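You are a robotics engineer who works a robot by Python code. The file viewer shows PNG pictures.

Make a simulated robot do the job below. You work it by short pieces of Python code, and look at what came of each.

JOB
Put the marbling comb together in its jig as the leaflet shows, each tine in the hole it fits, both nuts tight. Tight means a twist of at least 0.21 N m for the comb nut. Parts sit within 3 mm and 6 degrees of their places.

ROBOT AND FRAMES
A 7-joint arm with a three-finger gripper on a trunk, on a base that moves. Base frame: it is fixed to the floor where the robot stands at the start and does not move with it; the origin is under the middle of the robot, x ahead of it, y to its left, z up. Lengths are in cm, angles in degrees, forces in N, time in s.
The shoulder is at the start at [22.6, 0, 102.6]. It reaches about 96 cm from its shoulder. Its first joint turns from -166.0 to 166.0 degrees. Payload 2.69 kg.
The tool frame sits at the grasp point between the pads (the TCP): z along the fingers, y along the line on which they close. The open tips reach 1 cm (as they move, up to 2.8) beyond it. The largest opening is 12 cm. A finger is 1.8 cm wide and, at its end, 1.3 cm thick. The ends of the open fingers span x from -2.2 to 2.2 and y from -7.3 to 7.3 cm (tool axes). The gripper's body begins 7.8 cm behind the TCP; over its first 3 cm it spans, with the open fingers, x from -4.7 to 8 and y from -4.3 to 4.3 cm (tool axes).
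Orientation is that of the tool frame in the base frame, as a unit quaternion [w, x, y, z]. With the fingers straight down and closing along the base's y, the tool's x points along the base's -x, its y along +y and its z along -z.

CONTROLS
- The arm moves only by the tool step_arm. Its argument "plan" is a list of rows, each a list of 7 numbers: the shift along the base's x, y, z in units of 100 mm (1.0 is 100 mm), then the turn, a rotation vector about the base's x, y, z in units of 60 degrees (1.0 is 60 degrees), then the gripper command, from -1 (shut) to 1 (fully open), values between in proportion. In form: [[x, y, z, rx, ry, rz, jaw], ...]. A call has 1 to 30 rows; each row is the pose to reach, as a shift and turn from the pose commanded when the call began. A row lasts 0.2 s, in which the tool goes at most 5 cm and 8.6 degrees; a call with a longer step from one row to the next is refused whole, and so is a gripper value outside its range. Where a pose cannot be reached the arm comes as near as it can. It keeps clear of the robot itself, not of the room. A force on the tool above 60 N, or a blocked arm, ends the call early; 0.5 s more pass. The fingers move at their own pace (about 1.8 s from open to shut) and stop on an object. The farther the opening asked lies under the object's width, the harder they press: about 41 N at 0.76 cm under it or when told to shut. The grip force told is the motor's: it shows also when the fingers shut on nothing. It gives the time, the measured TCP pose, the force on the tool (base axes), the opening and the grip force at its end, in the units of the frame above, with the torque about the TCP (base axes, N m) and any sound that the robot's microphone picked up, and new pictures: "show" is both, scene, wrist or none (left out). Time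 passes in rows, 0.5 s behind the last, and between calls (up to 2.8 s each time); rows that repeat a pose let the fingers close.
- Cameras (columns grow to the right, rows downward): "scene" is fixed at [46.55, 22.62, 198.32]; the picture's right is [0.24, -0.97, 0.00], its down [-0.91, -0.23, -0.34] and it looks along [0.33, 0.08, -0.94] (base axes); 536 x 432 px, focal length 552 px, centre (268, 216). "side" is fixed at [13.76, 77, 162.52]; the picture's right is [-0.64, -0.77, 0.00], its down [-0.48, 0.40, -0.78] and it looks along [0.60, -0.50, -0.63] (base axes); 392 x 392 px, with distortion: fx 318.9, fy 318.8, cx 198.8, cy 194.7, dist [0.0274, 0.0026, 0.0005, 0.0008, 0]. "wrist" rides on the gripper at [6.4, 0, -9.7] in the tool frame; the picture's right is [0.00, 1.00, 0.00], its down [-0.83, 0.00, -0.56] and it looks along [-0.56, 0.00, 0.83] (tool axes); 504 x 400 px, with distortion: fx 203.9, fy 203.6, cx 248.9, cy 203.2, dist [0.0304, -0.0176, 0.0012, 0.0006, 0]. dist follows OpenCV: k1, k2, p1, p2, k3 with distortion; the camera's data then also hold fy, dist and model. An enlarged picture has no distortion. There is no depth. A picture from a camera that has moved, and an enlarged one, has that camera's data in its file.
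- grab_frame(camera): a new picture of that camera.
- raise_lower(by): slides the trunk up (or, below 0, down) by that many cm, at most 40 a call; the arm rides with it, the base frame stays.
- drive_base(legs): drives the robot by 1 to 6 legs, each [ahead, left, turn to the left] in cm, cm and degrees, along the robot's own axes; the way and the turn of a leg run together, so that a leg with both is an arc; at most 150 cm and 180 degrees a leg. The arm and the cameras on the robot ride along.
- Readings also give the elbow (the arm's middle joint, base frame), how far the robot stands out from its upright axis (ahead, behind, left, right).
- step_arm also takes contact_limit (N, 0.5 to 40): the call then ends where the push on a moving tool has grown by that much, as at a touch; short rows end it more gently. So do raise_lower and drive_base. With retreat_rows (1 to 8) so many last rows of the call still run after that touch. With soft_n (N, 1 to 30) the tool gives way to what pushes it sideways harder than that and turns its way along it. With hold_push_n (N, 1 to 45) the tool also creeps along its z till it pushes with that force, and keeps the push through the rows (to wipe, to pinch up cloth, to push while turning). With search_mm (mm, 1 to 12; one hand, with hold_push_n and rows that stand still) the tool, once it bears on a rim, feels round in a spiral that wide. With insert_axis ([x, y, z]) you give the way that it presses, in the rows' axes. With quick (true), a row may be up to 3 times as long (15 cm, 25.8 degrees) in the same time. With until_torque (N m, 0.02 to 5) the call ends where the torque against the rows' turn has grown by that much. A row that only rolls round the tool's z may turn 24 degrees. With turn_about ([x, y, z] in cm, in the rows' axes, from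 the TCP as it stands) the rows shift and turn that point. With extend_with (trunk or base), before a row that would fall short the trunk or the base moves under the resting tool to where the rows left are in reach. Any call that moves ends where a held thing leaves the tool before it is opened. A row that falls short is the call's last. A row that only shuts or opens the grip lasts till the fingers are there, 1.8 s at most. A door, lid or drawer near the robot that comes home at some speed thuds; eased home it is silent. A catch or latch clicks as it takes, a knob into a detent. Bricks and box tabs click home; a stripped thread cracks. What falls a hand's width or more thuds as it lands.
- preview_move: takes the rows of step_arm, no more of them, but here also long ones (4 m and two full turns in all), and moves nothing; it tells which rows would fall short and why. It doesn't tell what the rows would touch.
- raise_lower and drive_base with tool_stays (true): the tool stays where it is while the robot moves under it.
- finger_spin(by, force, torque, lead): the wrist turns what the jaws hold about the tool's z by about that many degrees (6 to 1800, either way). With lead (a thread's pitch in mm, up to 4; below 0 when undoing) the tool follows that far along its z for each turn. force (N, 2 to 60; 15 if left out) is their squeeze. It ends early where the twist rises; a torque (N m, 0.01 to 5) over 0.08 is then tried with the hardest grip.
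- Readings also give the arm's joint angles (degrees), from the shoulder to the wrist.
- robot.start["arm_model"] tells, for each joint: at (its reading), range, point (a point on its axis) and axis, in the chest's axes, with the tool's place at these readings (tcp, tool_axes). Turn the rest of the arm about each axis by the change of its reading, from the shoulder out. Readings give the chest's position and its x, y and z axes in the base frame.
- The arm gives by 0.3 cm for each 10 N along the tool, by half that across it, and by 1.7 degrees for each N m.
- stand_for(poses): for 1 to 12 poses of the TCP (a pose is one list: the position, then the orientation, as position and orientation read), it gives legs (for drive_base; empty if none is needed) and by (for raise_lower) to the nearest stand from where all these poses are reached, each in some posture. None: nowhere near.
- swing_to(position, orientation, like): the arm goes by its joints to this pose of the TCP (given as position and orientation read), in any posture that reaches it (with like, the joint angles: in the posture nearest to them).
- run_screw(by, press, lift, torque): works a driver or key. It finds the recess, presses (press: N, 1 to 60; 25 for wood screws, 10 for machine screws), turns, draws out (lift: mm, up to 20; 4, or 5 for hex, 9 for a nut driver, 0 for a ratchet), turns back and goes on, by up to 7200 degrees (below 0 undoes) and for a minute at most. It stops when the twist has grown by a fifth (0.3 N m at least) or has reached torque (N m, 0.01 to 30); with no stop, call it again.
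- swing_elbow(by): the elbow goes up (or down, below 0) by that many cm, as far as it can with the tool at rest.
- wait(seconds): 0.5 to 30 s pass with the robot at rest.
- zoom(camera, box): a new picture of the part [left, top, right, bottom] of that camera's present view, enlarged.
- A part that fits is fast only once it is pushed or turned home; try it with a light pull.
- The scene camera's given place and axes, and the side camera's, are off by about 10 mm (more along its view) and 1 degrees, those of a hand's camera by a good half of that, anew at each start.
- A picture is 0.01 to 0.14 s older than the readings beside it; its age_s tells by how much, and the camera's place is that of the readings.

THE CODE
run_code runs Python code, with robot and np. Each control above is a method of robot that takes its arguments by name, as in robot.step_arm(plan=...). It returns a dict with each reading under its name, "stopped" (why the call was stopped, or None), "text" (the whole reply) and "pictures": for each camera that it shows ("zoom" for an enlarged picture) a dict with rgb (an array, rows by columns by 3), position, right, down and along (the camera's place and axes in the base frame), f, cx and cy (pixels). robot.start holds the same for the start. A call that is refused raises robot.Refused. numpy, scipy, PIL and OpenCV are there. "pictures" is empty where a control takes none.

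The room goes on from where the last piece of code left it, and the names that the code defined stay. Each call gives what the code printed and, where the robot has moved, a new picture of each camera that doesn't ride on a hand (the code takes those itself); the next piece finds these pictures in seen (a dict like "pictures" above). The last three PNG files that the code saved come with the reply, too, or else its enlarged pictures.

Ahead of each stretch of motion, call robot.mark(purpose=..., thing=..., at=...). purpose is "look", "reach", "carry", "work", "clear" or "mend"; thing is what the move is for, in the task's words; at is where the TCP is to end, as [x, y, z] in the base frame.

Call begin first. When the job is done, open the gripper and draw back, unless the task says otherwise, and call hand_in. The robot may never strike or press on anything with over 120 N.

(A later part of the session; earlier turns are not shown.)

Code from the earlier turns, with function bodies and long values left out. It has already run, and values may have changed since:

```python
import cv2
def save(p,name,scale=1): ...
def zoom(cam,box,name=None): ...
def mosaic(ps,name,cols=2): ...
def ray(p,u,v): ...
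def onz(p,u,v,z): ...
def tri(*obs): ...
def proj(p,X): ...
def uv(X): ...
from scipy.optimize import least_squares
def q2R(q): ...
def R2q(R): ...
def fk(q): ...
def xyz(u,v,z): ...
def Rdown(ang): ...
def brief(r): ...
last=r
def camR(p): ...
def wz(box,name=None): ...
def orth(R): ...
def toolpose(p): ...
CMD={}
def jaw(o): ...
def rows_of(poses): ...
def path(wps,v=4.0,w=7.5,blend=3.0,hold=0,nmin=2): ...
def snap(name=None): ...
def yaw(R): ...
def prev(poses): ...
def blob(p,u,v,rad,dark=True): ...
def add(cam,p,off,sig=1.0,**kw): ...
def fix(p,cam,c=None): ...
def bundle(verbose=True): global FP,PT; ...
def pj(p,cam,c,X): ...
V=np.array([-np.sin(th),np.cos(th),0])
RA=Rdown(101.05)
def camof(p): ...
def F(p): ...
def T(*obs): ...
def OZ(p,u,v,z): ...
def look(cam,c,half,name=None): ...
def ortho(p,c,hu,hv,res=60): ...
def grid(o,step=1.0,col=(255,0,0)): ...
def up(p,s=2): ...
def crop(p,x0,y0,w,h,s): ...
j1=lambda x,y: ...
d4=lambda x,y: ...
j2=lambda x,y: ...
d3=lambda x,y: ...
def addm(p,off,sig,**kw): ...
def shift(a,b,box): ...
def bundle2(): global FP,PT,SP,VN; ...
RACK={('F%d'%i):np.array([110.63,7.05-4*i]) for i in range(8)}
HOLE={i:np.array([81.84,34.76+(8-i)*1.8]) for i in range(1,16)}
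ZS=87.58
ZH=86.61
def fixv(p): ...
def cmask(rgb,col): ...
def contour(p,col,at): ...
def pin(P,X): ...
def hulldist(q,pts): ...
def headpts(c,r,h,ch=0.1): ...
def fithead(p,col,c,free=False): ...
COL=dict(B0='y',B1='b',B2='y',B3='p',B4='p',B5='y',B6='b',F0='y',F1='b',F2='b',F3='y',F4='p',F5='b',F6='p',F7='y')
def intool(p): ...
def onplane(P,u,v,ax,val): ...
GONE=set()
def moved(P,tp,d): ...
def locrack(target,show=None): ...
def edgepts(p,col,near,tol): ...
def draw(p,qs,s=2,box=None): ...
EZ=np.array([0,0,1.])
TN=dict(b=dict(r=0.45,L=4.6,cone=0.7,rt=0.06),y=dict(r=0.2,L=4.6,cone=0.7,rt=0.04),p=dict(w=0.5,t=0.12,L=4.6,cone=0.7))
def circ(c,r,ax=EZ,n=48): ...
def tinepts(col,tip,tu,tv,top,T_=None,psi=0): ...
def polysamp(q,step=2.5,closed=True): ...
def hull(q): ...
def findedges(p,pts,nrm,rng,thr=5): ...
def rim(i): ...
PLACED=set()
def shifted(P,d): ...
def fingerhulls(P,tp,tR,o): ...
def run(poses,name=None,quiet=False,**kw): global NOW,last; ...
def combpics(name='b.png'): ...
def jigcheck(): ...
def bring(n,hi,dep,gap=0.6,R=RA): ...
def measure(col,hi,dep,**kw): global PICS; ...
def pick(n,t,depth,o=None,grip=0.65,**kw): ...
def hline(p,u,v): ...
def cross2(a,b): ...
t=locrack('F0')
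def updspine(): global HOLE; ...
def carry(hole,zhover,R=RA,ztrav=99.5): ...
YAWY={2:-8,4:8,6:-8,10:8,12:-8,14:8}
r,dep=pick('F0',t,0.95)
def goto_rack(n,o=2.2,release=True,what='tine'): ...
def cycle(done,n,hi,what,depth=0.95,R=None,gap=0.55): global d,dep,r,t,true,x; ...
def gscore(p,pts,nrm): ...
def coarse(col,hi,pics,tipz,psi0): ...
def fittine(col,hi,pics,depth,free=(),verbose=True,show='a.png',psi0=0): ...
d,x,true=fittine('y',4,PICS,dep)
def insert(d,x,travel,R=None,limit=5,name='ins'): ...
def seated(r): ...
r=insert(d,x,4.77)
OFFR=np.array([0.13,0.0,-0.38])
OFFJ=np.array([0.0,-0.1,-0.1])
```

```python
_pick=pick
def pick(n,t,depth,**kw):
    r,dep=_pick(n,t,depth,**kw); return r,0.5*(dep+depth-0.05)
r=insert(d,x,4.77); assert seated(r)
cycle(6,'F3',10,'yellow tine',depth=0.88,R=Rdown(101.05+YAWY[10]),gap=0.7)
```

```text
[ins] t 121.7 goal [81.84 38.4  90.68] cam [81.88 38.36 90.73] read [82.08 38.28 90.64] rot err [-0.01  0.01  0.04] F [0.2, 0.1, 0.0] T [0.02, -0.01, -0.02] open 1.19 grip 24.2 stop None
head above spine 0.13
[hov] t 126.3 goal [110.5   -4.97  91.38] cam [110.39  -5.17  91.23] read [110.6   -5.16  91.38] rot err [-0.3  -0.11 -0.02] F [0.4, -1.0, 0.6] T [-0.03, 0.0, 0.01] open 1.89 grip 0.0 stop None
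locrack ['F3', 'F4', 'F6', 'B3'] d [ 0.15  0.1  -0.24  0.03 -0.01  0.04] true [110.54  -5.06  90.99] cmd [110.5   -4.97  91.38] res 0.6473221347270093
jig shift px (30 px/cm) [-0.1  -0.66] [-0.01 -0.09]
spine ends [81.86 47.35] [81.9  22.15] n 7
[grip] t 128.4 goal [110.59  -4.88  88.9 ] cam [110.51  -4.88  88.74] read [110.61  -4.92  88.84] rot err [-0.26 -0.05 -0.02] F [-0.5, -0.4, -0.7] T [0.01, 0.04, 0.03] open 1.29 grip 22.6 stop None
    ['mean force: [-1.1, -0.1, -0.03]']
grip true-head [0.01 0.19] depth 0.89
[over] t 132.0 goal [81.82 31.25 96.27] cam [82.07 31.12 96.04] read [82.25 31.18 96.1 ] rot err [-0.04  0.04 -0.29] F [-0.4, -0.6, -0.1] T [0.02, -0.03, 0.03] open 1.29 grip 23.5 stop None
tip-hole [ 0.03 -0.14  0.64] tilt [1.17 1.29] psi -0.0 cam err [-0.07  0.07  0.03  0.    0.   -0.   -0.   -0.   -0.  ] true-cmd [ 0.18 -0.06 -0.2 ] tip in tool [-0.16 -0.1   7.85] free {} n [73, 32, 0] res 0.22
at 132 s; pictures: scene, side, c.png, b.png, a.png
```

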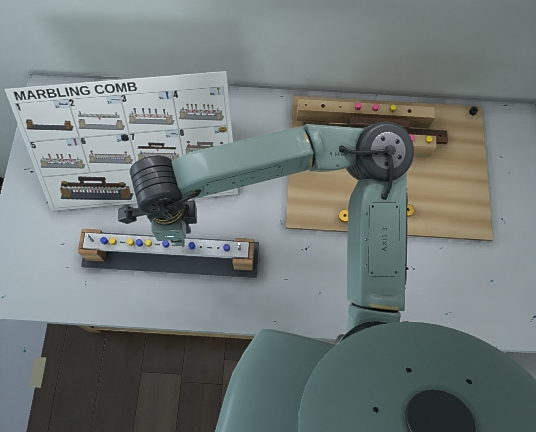

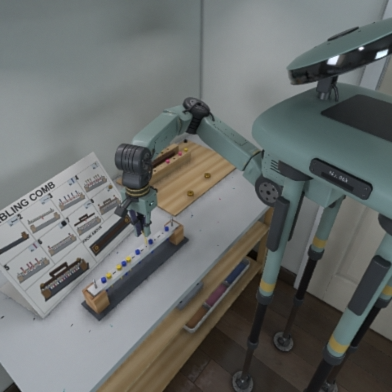

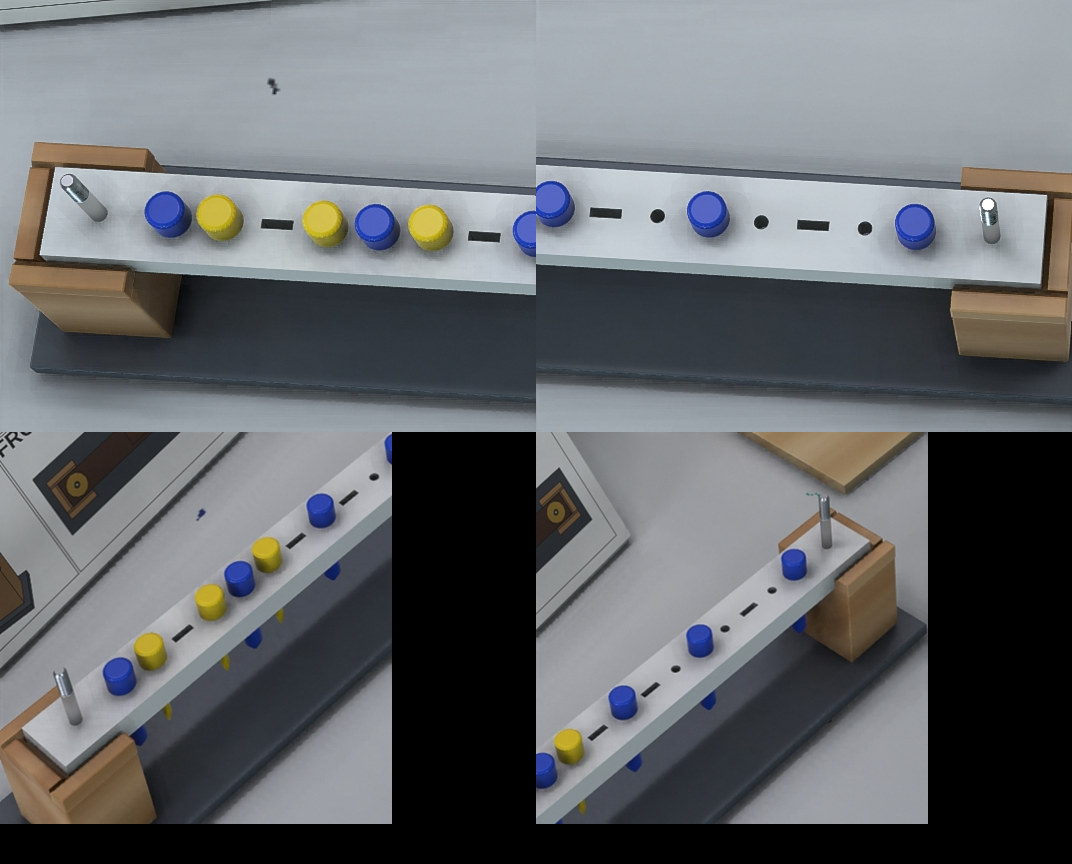

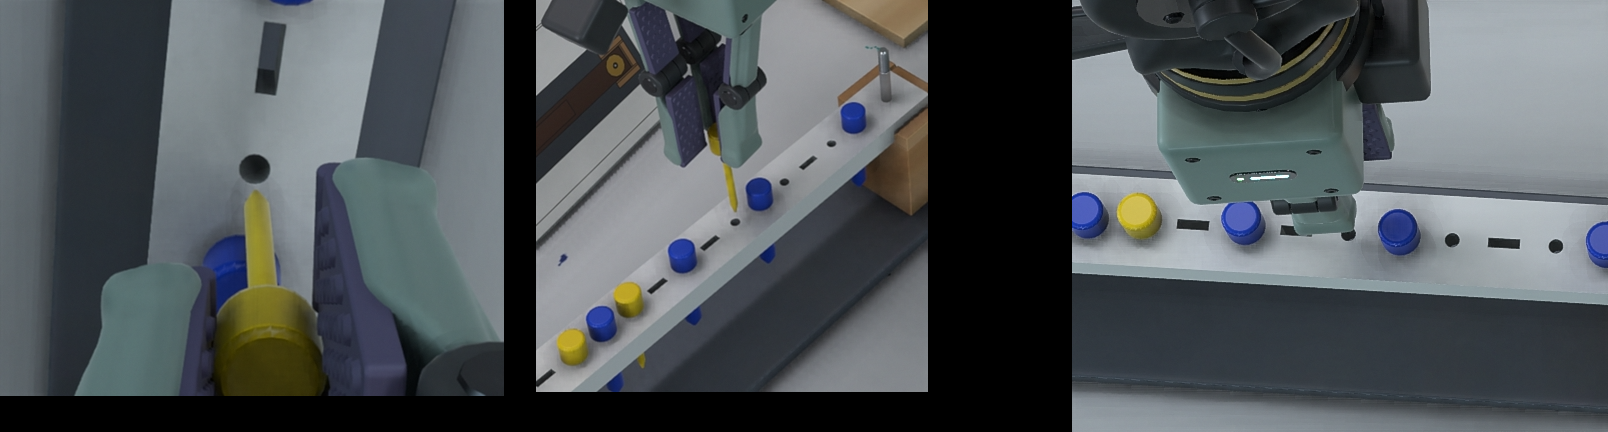

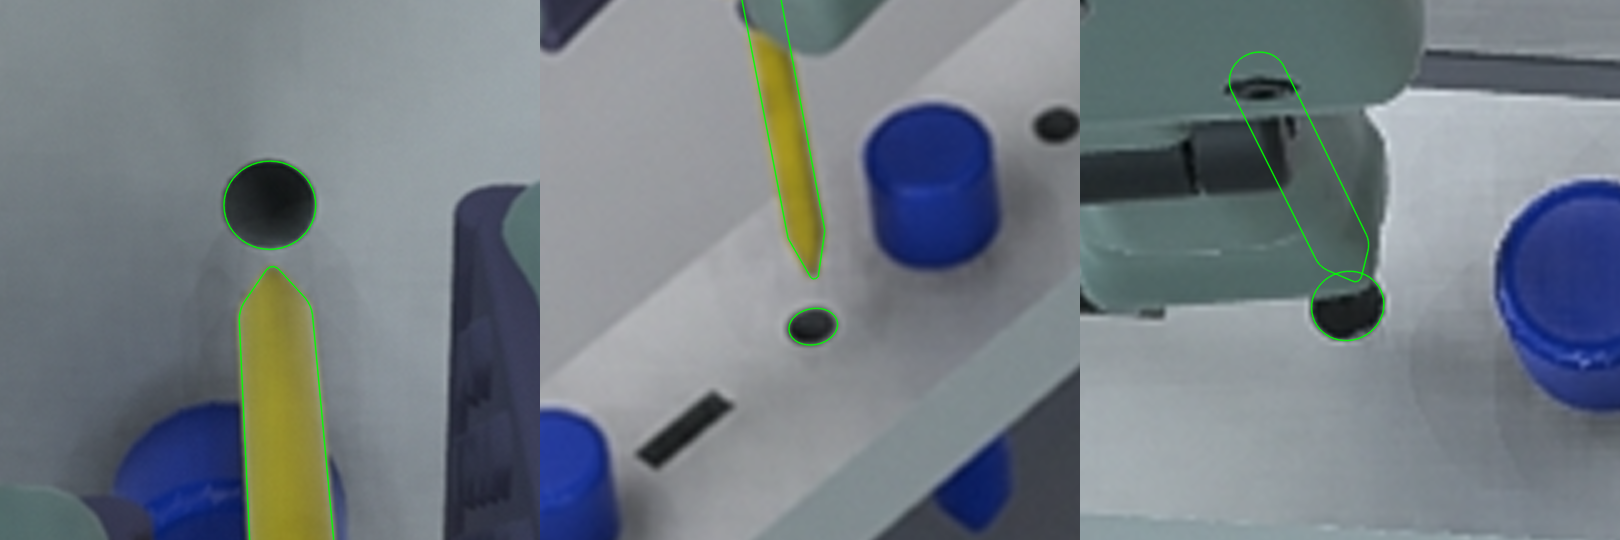

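```python
MEANR=np.array([0.15,0.06,-0.34])
def pick(n,t,depth,o=None,grip=0.65,**kw):
    o=CMD['o'] if o is None else o
    off=0.55*(t-uv(CMD['p']))+0.45*MEANR; tg=np.array([RACK[n][0]-0.03,RACK[n][1],ZH-depth+2.78])-off; dc=0.5*(t-uv(NOW[0]))+0.5*np.array([.15,.1,-.27])
    ps=path([(xyz(*tg[:2],tg[2]+1.5),RA,o),(xyz(*tg),RA,o)],v=1.8,blend=0.8,hold=1)
    r=run(ps+[(ps[-1][0],RA,grip)],'grip',**kw)
    t2=uv(NOW[0])+dc; dep=ZH+2.78-t2[2]
    print('grip true-head',t2[:2]-RACK[n],'depth',round(dep,2))
    return r,0.5*(dep+depth-0.05)
r=insert(d,x,4.77); assert seated(r)
cycle(10,'B5',12,'yellow tine',depth=0.88,R=Rdown(101.05+YAWY[12]),gap=0.7)
```

```text
[ins] t 135.0 goal [81.84 31.32 90.8 ] cam [81.76 31.18 90.57] read [81.97 31.19 90.65] rot err [ 0.17  0.06 -0.38] F [-0.2, -0.8, -0.1] T [0.0, 0.0, 0.0] open 1.29 grip 24.0 stop None
head above spine -0.09
[hov] t 139.6 goal [118.   -12.97  91.38] cam [117.91 -13.18  91.5 ] read [118.06 -13.22  91.29] rot err [ 0.11 -0.04 -0.03] F [0.3, -0.5, -0.3] T [0.03, -0.02, 0.01] open 2.17 grip 0.1 stop None
locrack ['B4', 'B5', 'F4'] d [ 0.11  0.1  -0.4  -0.01 -0.03  0.02] true [118.02 -13.08  91.1 ] cmd [118.   -12.97  91.38] res 1.1047209931955662
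jig shift px (30 px/cm) [ 0.01 -0.18] [-0.   -0.01]
spine ends [81.83 47.35] [81.84 22.15] n 6
[grip] t 141.6 goal [118.04 -12.94  88.82] cam [118.02 -13.07  88.73] read [118.24 -13.11  88.92] rot err [-0.03 -0.12 -0.15] F [-0.4, -0.6, 0.0] T [-0.03, 0.01, 0.0] open 1.22 grip 24.9 stop None
    ['mean force: [-0.07, -0.09, 0.24]']
grip true-head [ 0. -0.] depth 1.0
[over] t 145.6 goal [81.77 27.65 96.22] cam [81.77 27.49 96.18] read [81.97 27.47 96.19] rot err [-0.02 -0.17  0.11] F [0.0, -0.3, 0.0] T [0.0, -0.03, 0.02] open 1.22 grip 25.2 stop None
tip-hole [ 0.1  -0.05  0.59] tilt [-0.31  0.13] psi -0.0 cam err [ 0.06  0.03 -0.11 -0.   -0.    0.   -0.   -0.   -0.  ] true-cmd [ 0.06 -0.13 -0.14] tip in tool [-0.    0.09  7.91] free {} n [76, 31, 0] res 0.16
at 146 s; pictures: scene, side, c.png, b.png, a.png
```

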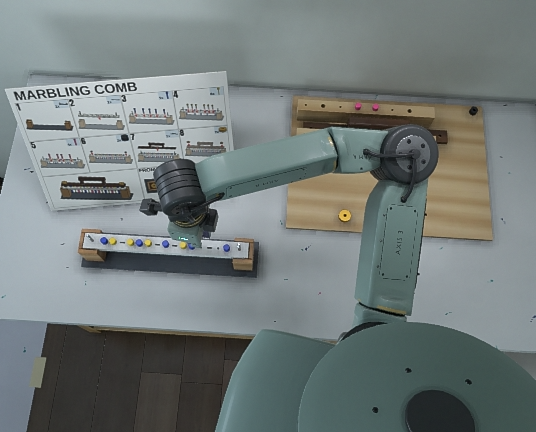

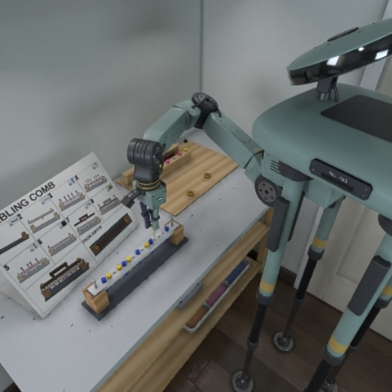

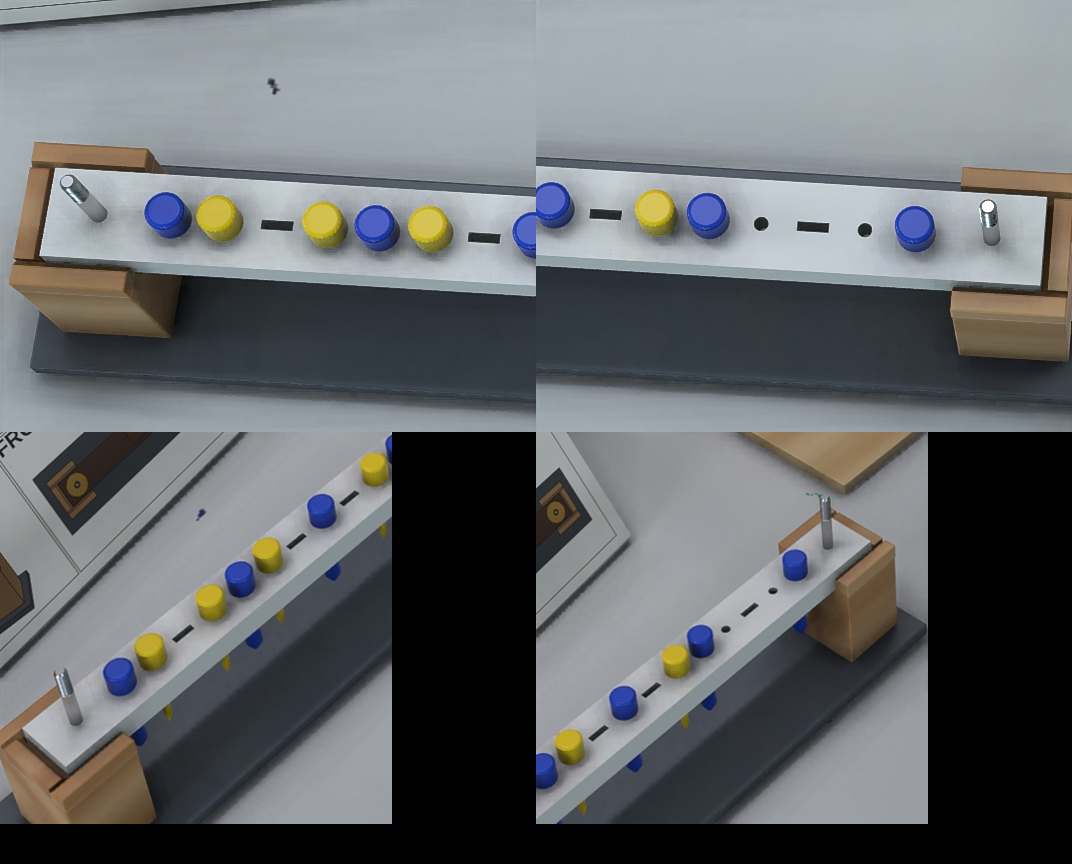

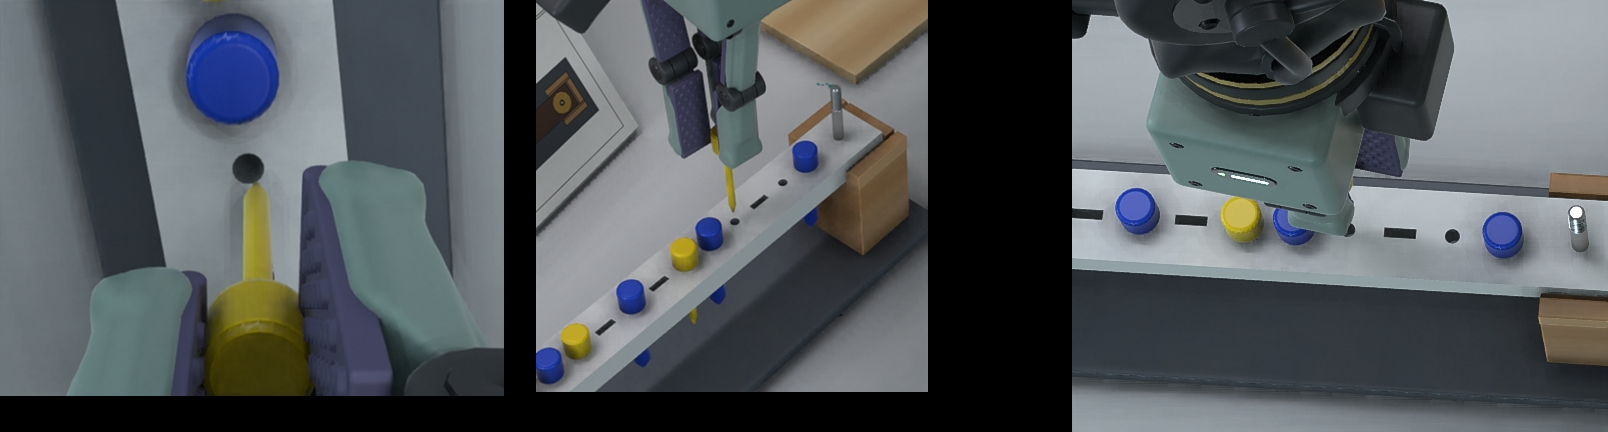

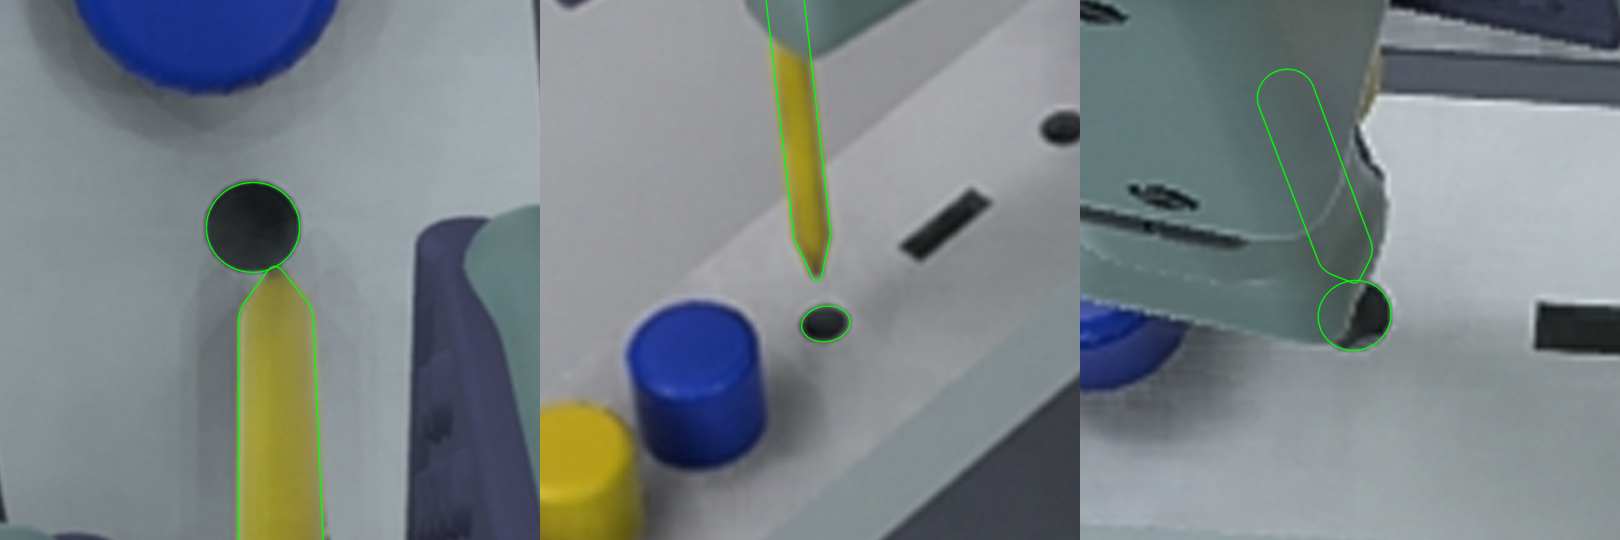

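```python
r=insert(d,x,4.77); assert seated(r)
cycle(12,'F7',14,'yellow tine',depth=0.88,R=Rdown(101.05+YAWY[14]),gap=0.7)
```

```text
[ins] t 148.3 goal [81.75 27.67 90.83] cam [81.84 27.56 90.75] read [82.04 27.5  90.83] rot err [-0.12 -0.15 -0.06] F [0.1, 0.0, 0.6] T [0.0, -0.01, 0.01] open 1.22 grip 25.1 stop None
head above spine 0.03
[hov] t 153.1 goal [110.5  -20.97  91.38] cam [110.68 -20.82  91.27] read [110.72 -21.1   91.3 ] rot err [-0.02  0.15  0.11] F [0.6, -0.5, -0.5] T [-0.02, 0.02, 0.0] open 2.2 grip 0.0 stop None
locrack ['F6', 'F7'] d [ 0.09 -0.01 -0.19 -0.   -0.01 -0.  ] true [110.77 -20.83  91.08] cmd [110.5  -20.97  91.38] res 0.8632175928338754
jig shift px (30 px/cm) [-0.03 -0.33] [-0.04 -0.06]
spine ends [81.83 47.35] [81.88 22.15] n 5
[grip] t 155.0 goal [110.4  -21.07  88.83] cam [110.57 -21.23  88.66] read [110.64 -21.09  88.7 ] rot err [-0.1   0.02  0.04] F [-0.7, 0.2, -0.4] T [0.0, -0.02, -0.02] open 1.28 grip 25.7 stop None
    ['mean force: [-0.08, -0.14, 0.26]']
grip true-head [ 0.04 -0.22] depth 0.96
[over] t 159.0 goal [81.81 24.05 96.24] cam [81.93 23.95 96.24] read [82.04 23.96 96.12] rot err [ 0.04 -0.11 -0.06] F [0.0, -1.0, 0.2] T [0.0, 0.02, -0.03] open 1.28 grip 25.0 stop None
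tip-hole [-0.07  0.12  0.74] tilt [0.13 0.36] psi 0.0 cam err [-0.12  0.02 -0.09 -0.02 -0.   -0.01 -0.   -0.   -0.  ] true-cmd [-0.   -0.09 -0.08] tip in tool [ 0.1  -0.    7.83] free {} n [74, 32, 0] res 0.24
at 159 s; pictures: scene, side, c.png, b.png, a.png
```

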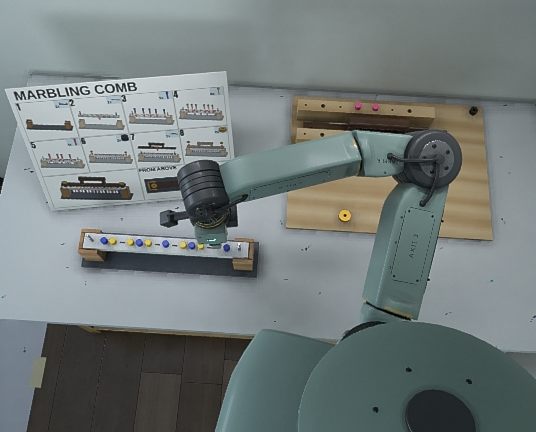

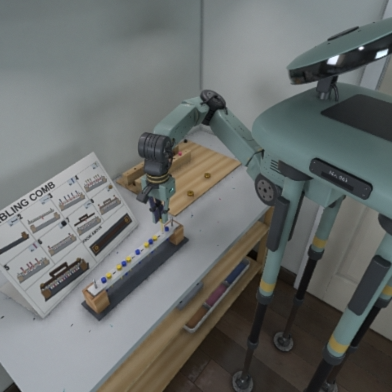

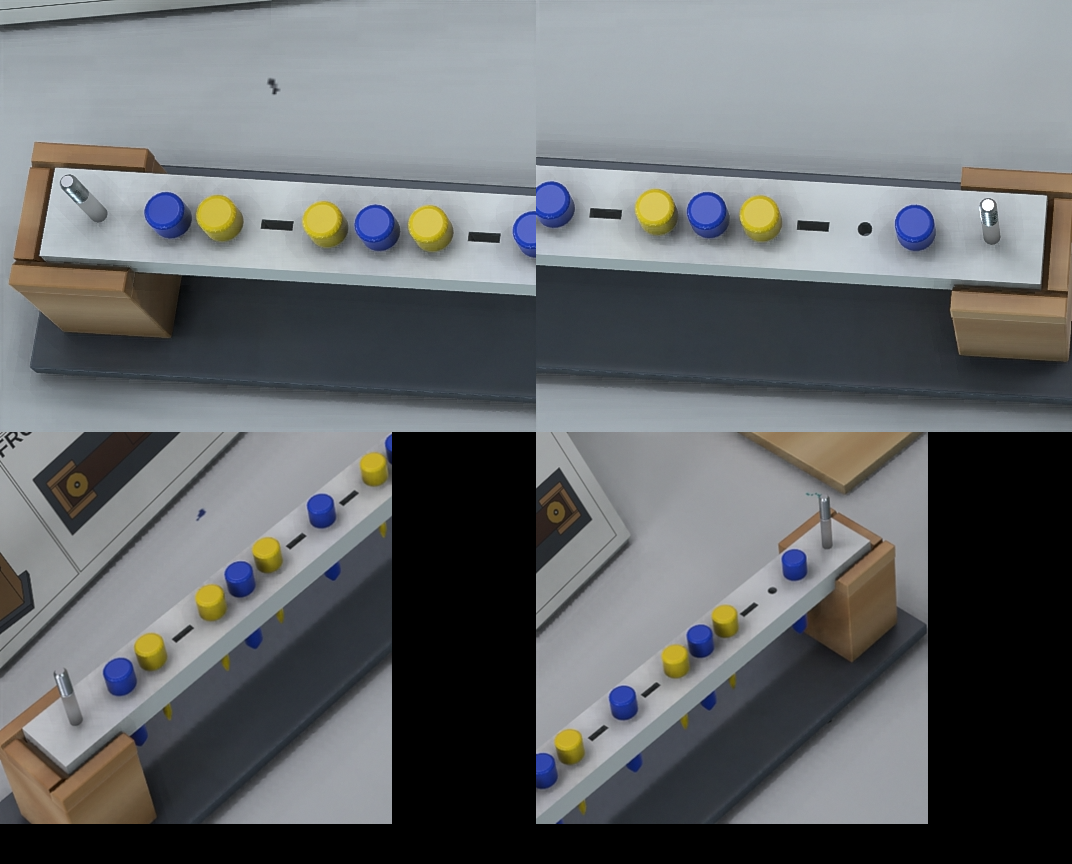

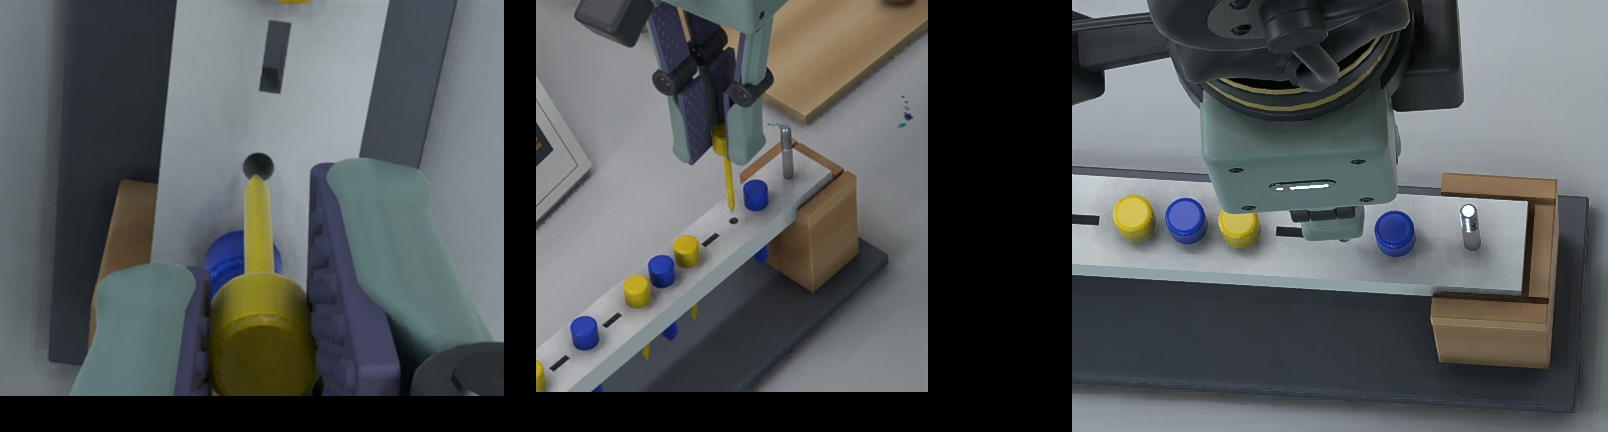

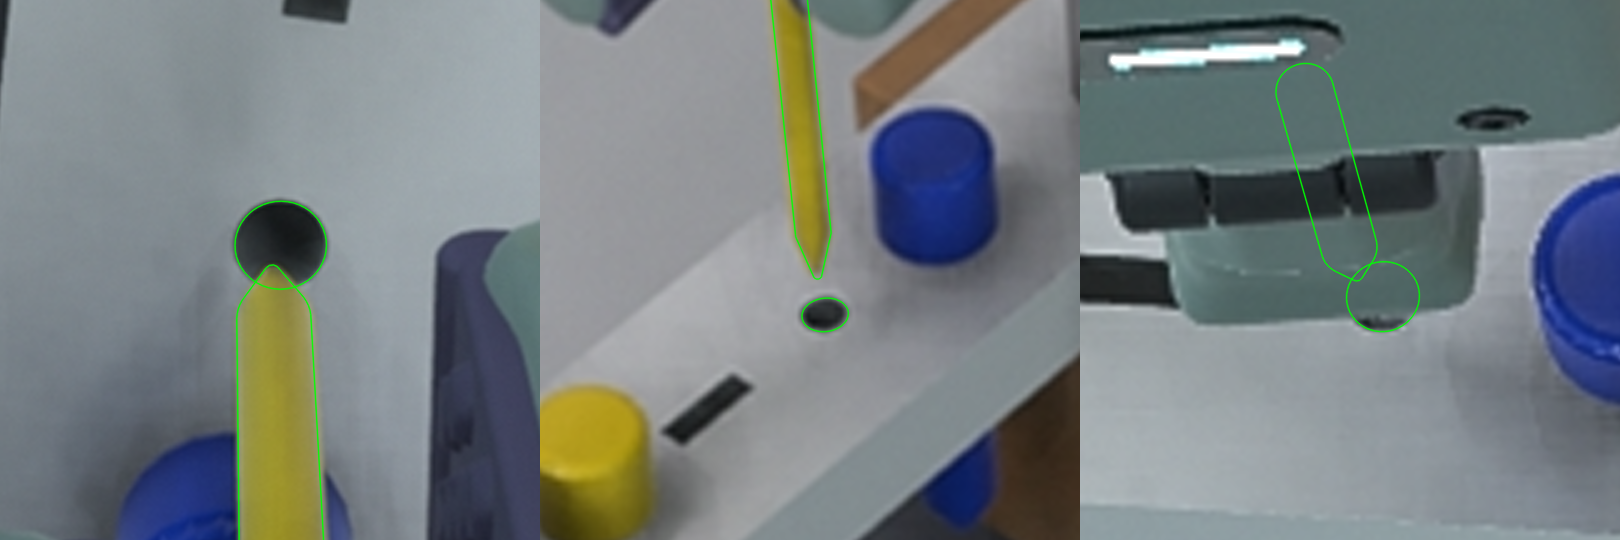

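```python
r=insert(d,x,4.77); assert seated(r)
goto_rack('B3',o=2.2,what='yellow tine'); PLACED.add(14)
t=locrack('B3'); jigcheck(); combpics('c.png'); updspine()
assert np.abs(t[:2]-RACK['B3']).max()<0.5
r,dep=pick('B3',t,0.7)
assert not r['stopped'] and 1.05<r['opening']<1.35
robot.mark(purpose='carry',thing='pink tine',at=list(map(float,xyz(*HOLE[3],91.6))))
r=run(path([(CMD['p']+[0,0,7.5],RA,None)],v=3.5),'lift'); GONE.add('B3')
a=uv(NOW[0]); PK=[look('wrist',(a[0],a[1],a[2]-6.5),2.5),look('side',(a[0],a[1],a[2]-7),3),look('scene',(a[0],a[1],85.4),3)]
mosaic([up(p,1.5) for p in PK],'b.png',3)
```

```text
[ins] t 161.9 goal [81.9  23.91 90.74] cam [81.97 23.84 90.67] read [82.03 23.71 90.73] rot err [ 0.03 -0.1  -0.04] F [0.2, 0.1, 0.4] T [0.03, -0.03, 0.04] open 1.28 grip 24.7 stop None
head above spine 0.03
[hov] t 165.9 goal [118.    -4.97  91.38] cam [117.99  -5.18  91.34] read [118.16  -5.23  91.32] rot err [-0.2  -0.19  0.09] F [0.6, 0.3, 0.2] T [0.0, -0.02, 0.03] open 2.14 grip 0.0 stop None
locrack ['B3', 'B4'] d [ 0.08  0.12 -0.38 -0.01 -0.    0.  ] true [118.07  -5.06  90.96] cmd [118.    -4.97  91.38] res 0.5584485860516996
jig shift px (30 px/cm) [ 0.01 -0.4 ] [-0.01 -0.05]
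spine ends [81.84 47.35] [81.89 22.15] n 4
[grip] t 167.9 goal [118.01  -4.95  89.08] cam [117.96  -5.13  89.02] read [118.24  -5.28  89.06] rot err [-0.27 -0.05  0.1 ] F [-0.3, 0.0, -0.2] T [-0.01, 0.02, -0.01] open 1.24 grip 23.7 stop None
    ['mean force: [-0.01, -0.14, 0.08]']
grip true-head [-0.08 -0.05] depth 0.69
[lift] t 169.1 goal [118.01  -4.95  96.58] cam [118.03  -5.03  96.55] read [118.1   -5.12  96.67] rot err [-0.18 -0.23  0.09] F [-0.5, -0.6, 0.1] T [0.0, 0.0, 0.01] open 1.24 grip 24.5 stop None
at 169 s; pictures: scene, side, c.png
```

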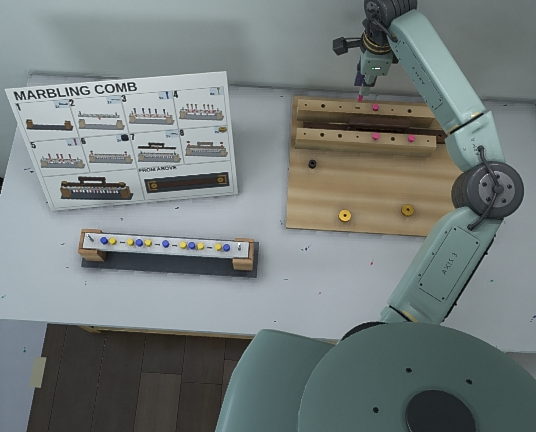

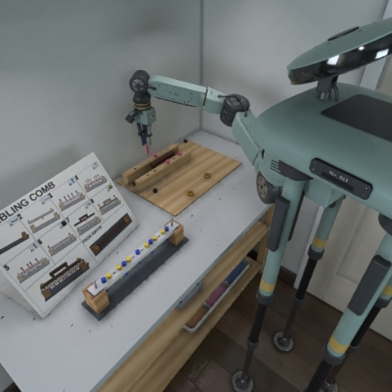

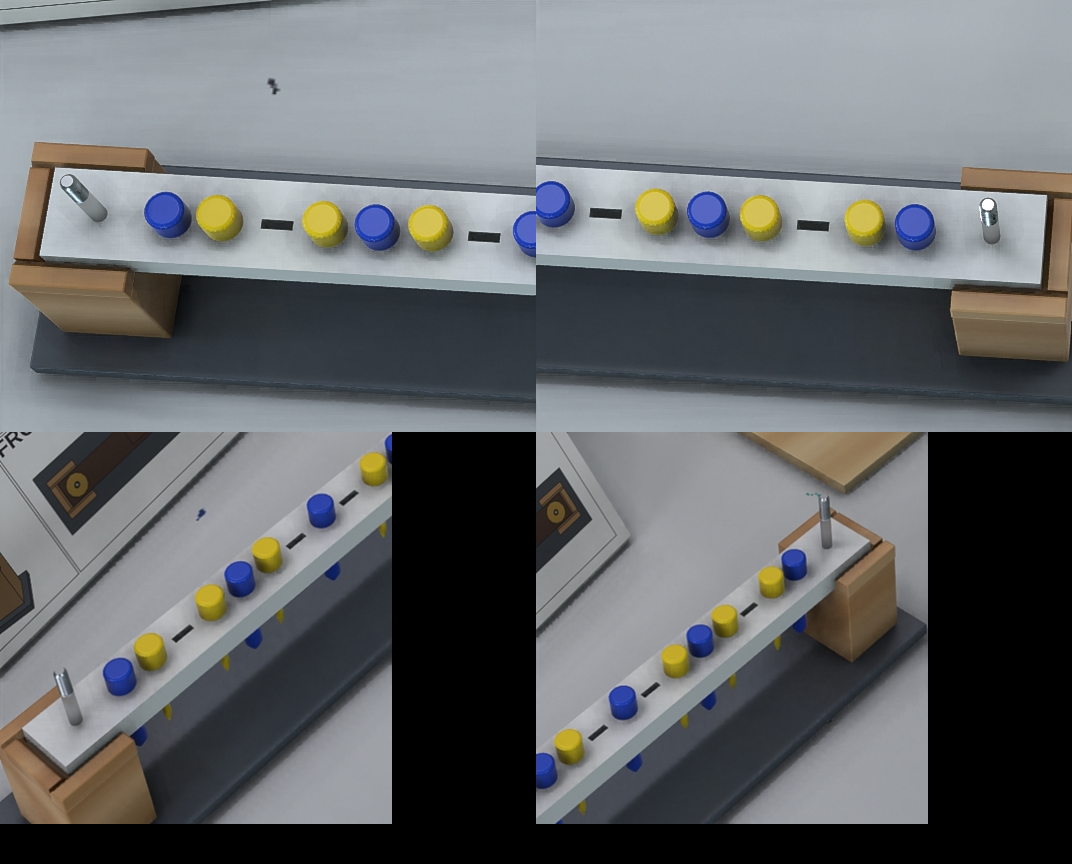

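```python
mosaic(PK,'d.png',3)
mosaic([crop(PK[0],160,80,180,200,4),crop(PK[1],150,140,100,100,8)],'a.png')
```

```text
at 169 s; pictures: d.png, a.png
```

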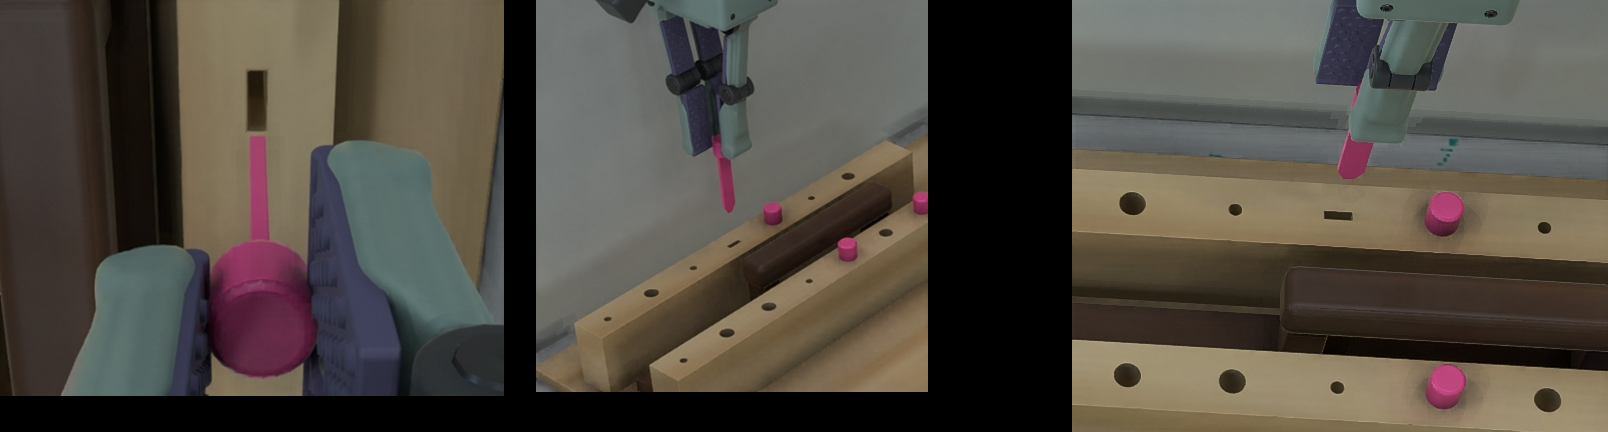

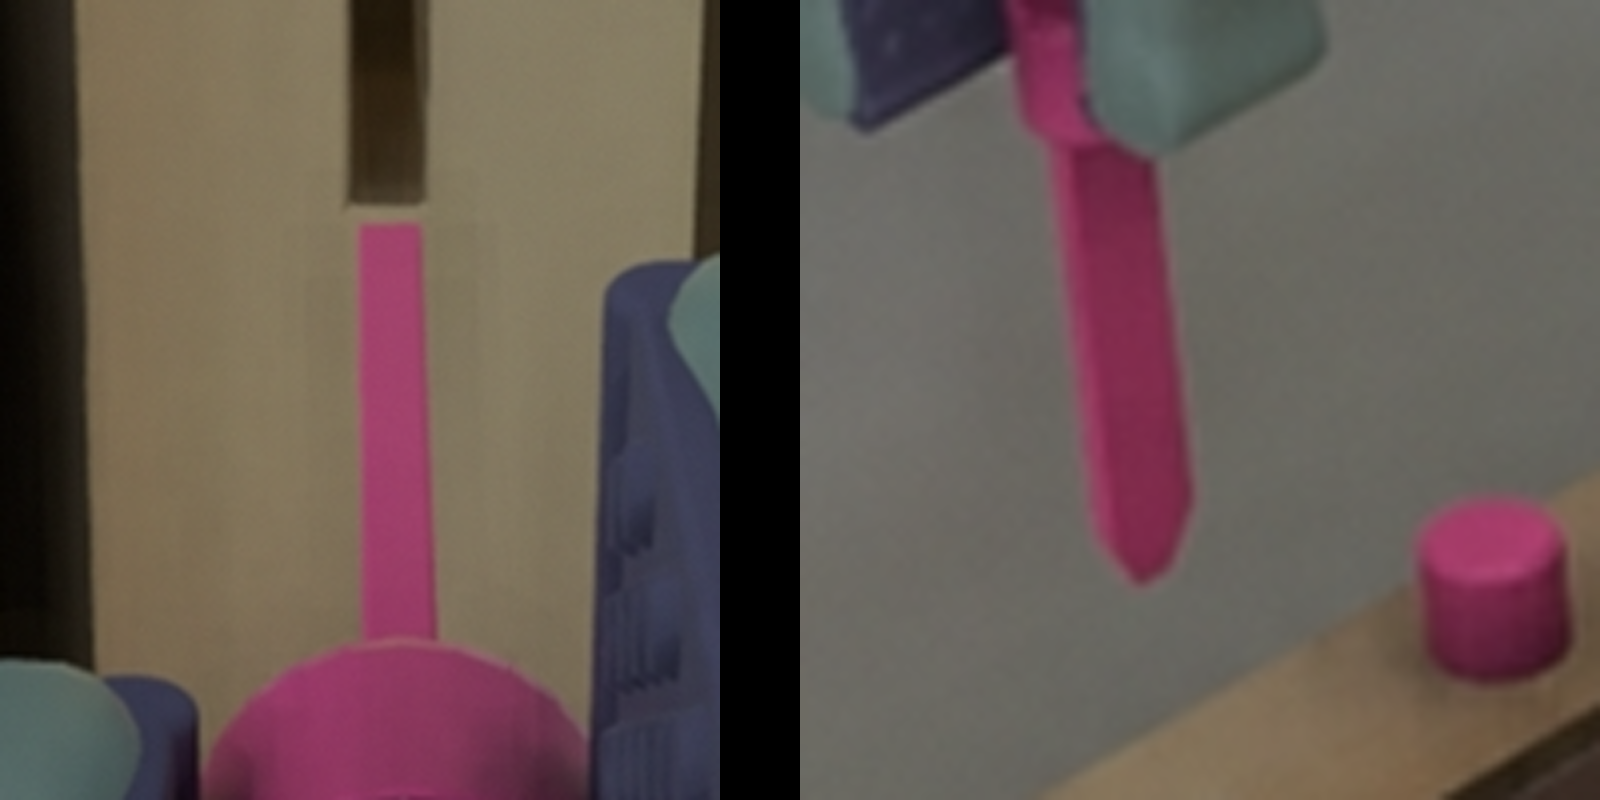

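```python
TN['p'].update(w=0.5,t=0.12,cone=0.66,wt=0.2,tt=0.05)
zh=ZS+0.65+4.77+1.2-dep+2.78-OFFJ[2]; h=HOLE[3]-[0.05,0]-OFFJ[:2]
r=run(path([(xyz(88.5,17,100.5),RA,None),(xyz(*h,100),RA,None),(xyz(*h,zh),RA,None)],v=4.2,blend=2.2),'over')
d,x,true=measure('p',3,dep,free=('w','t','wt','tt'))
mosaic([crop(PICS[0],160,80,180,200,4),crop(PICS[1],150,150,100,100,8),crop(PICS[2],220,170,100,100,8)],'c.png',3)
```

```text
[over] t 173.1 goal [81.8  43.85 96.41] cam [81.74 43.79 96.29] read [81.99 43.79 96.38] rot err [-0.21  0.01 -0.01] F [0.1, 1.6, 0.3] T [0.0, 0.01, -0.02] open 1.24 grip 24.1 stop None
tip-hole [-0.07  0.14  0.6 ] tilt [-0.02  0.06] psi 1.0 cam err [ 0.01  0.01  0.04 -0.01 -0.   -0.    0.    0.    0.  ] true-cmd [-0.05 -0.05 -0.08] tip in tool [0.12 0.04 8.15] free {'w': np.float64(0.494), 't': np.float64(0.121), 'wt': np.float64(0.169), 'tt': np.float64(0.034)} n [86, 36, 24] res 0.16
at 173 s; pictures: scene, side, b.png, a.png
```

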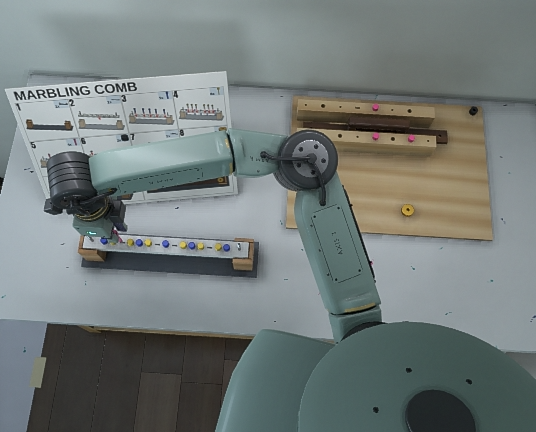

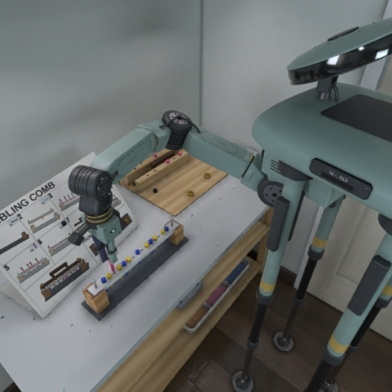

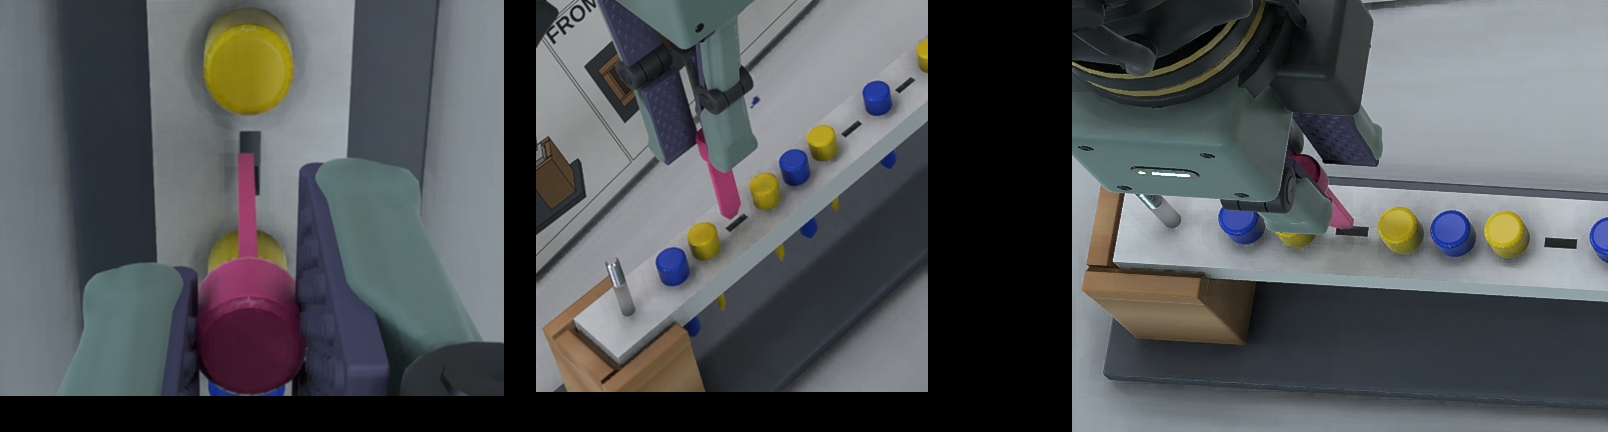

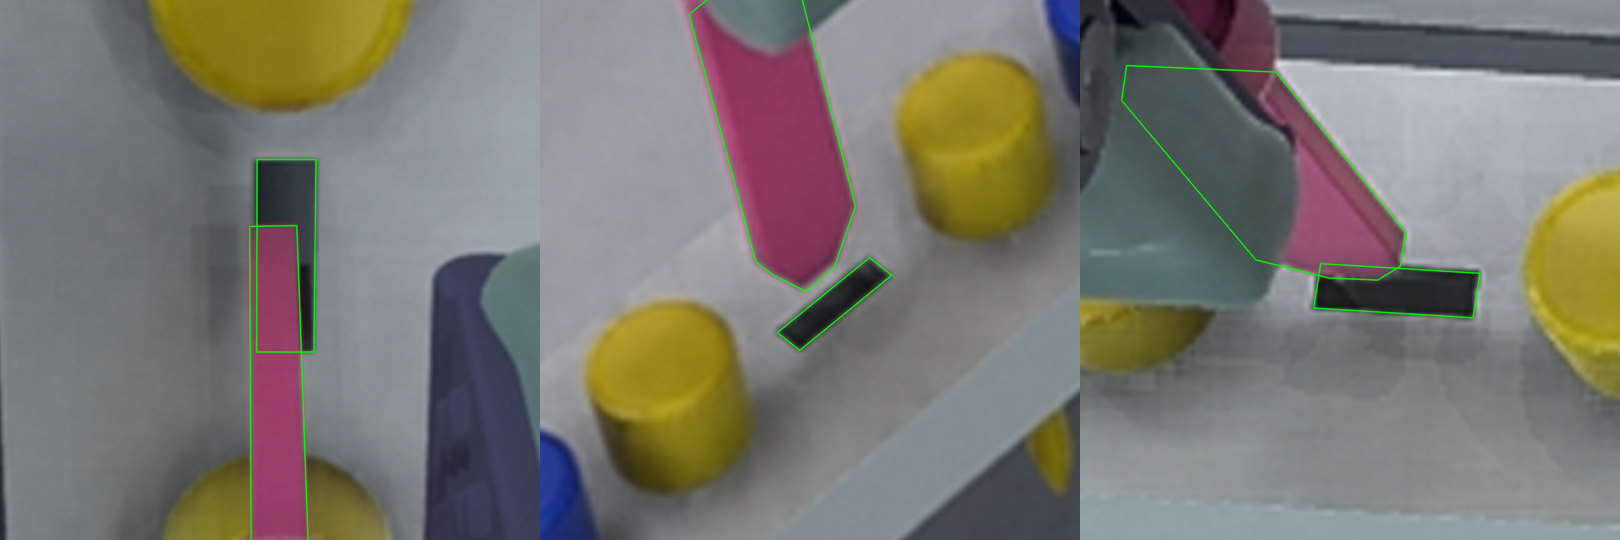

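```python
TN['p'].update(w=0.495,t=0.12,wt=0.17,tt=0.035)
def pinktravel(): return (true[2]-x[2])-2.78-1.34
print(pinktravel()); r=insert(d,x,pinktravel()); seated(r)
mosaic([look('wrist',(*HOLE[3],88.5),2.5),look('side',(*HOLE[3],89),3)],'b.png',2)
```

```text
4.027720205579149
[ins] t 175.7 goal [81.87 43.73 91.79] cam [81.81 43.69 91.72] read [82.   43.65 91.68] rot err [-0.17 -0.05  0.01] F [0.1, 1.2, 0.4] T [-0.03, -0.01, 0.05] open 1.24 grip 24.6 stop None
head above spine 0.76
at 176 s; pictures: scene, side, b.png
```

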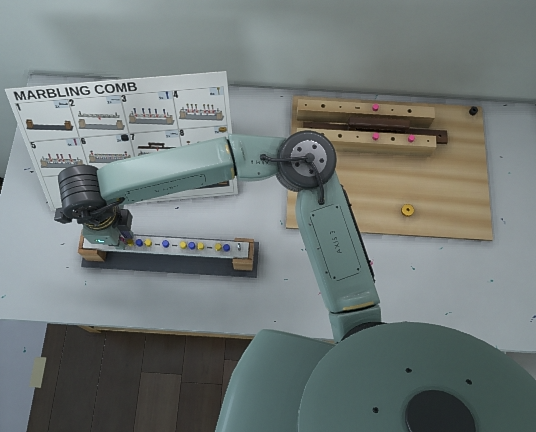

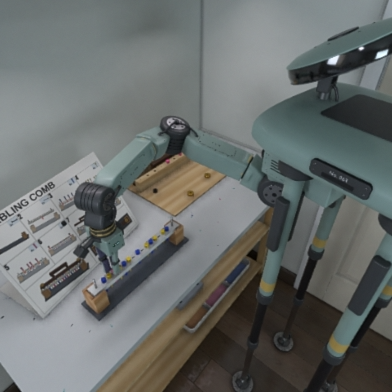

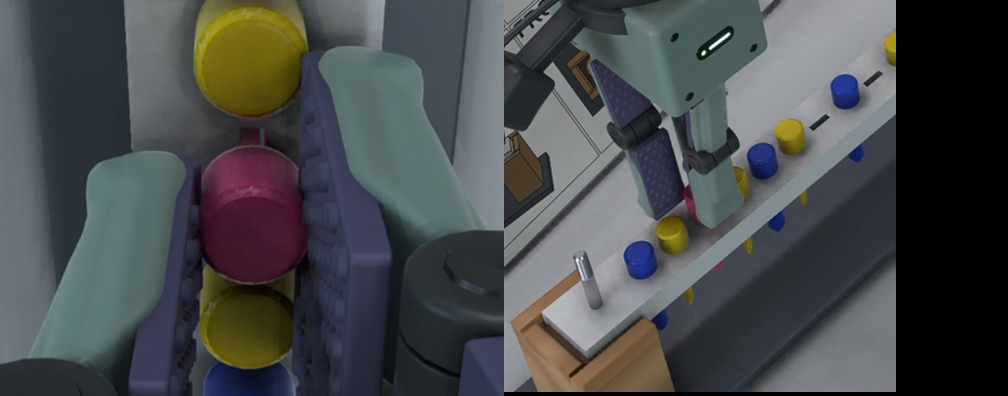

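```python
def headz(i,pics=None):
    pics=pics or [look('side',(*HOLE[i],88.5),3),look('scene',(*HOLE[i],88.5),3)]
    return pics
def release(what):
    robot.mark(purpose='clear',thing=what,at=list(map(float,CMD['p']+[0,0,5])))
    return run([(CMD['p'],CMD['R'],2.2)],'rel')
r=release('pink tine')
pw=look('wrist',(*HOLE[3],88.5),3.0); psd=look('side',(*HOLE[3],89),3)
mosaic([pw,psd],'b.png',2)
```

```text
[rel] t 176.3 goal [81.87 43.73 91.79] cam [81.84 43.68 91.68] read [82.03 43.64 91.65] rot err [-0.17 -0.04  0.01] F [0.8, 0.8, -0.4] T [0.0, 0.02, 0.01] open 2.16 grip 0.1 stop None
    ['mean force: [-0.02, -0.16, 0.08]']
at 176 s; pictures: scene, side, b.png
```

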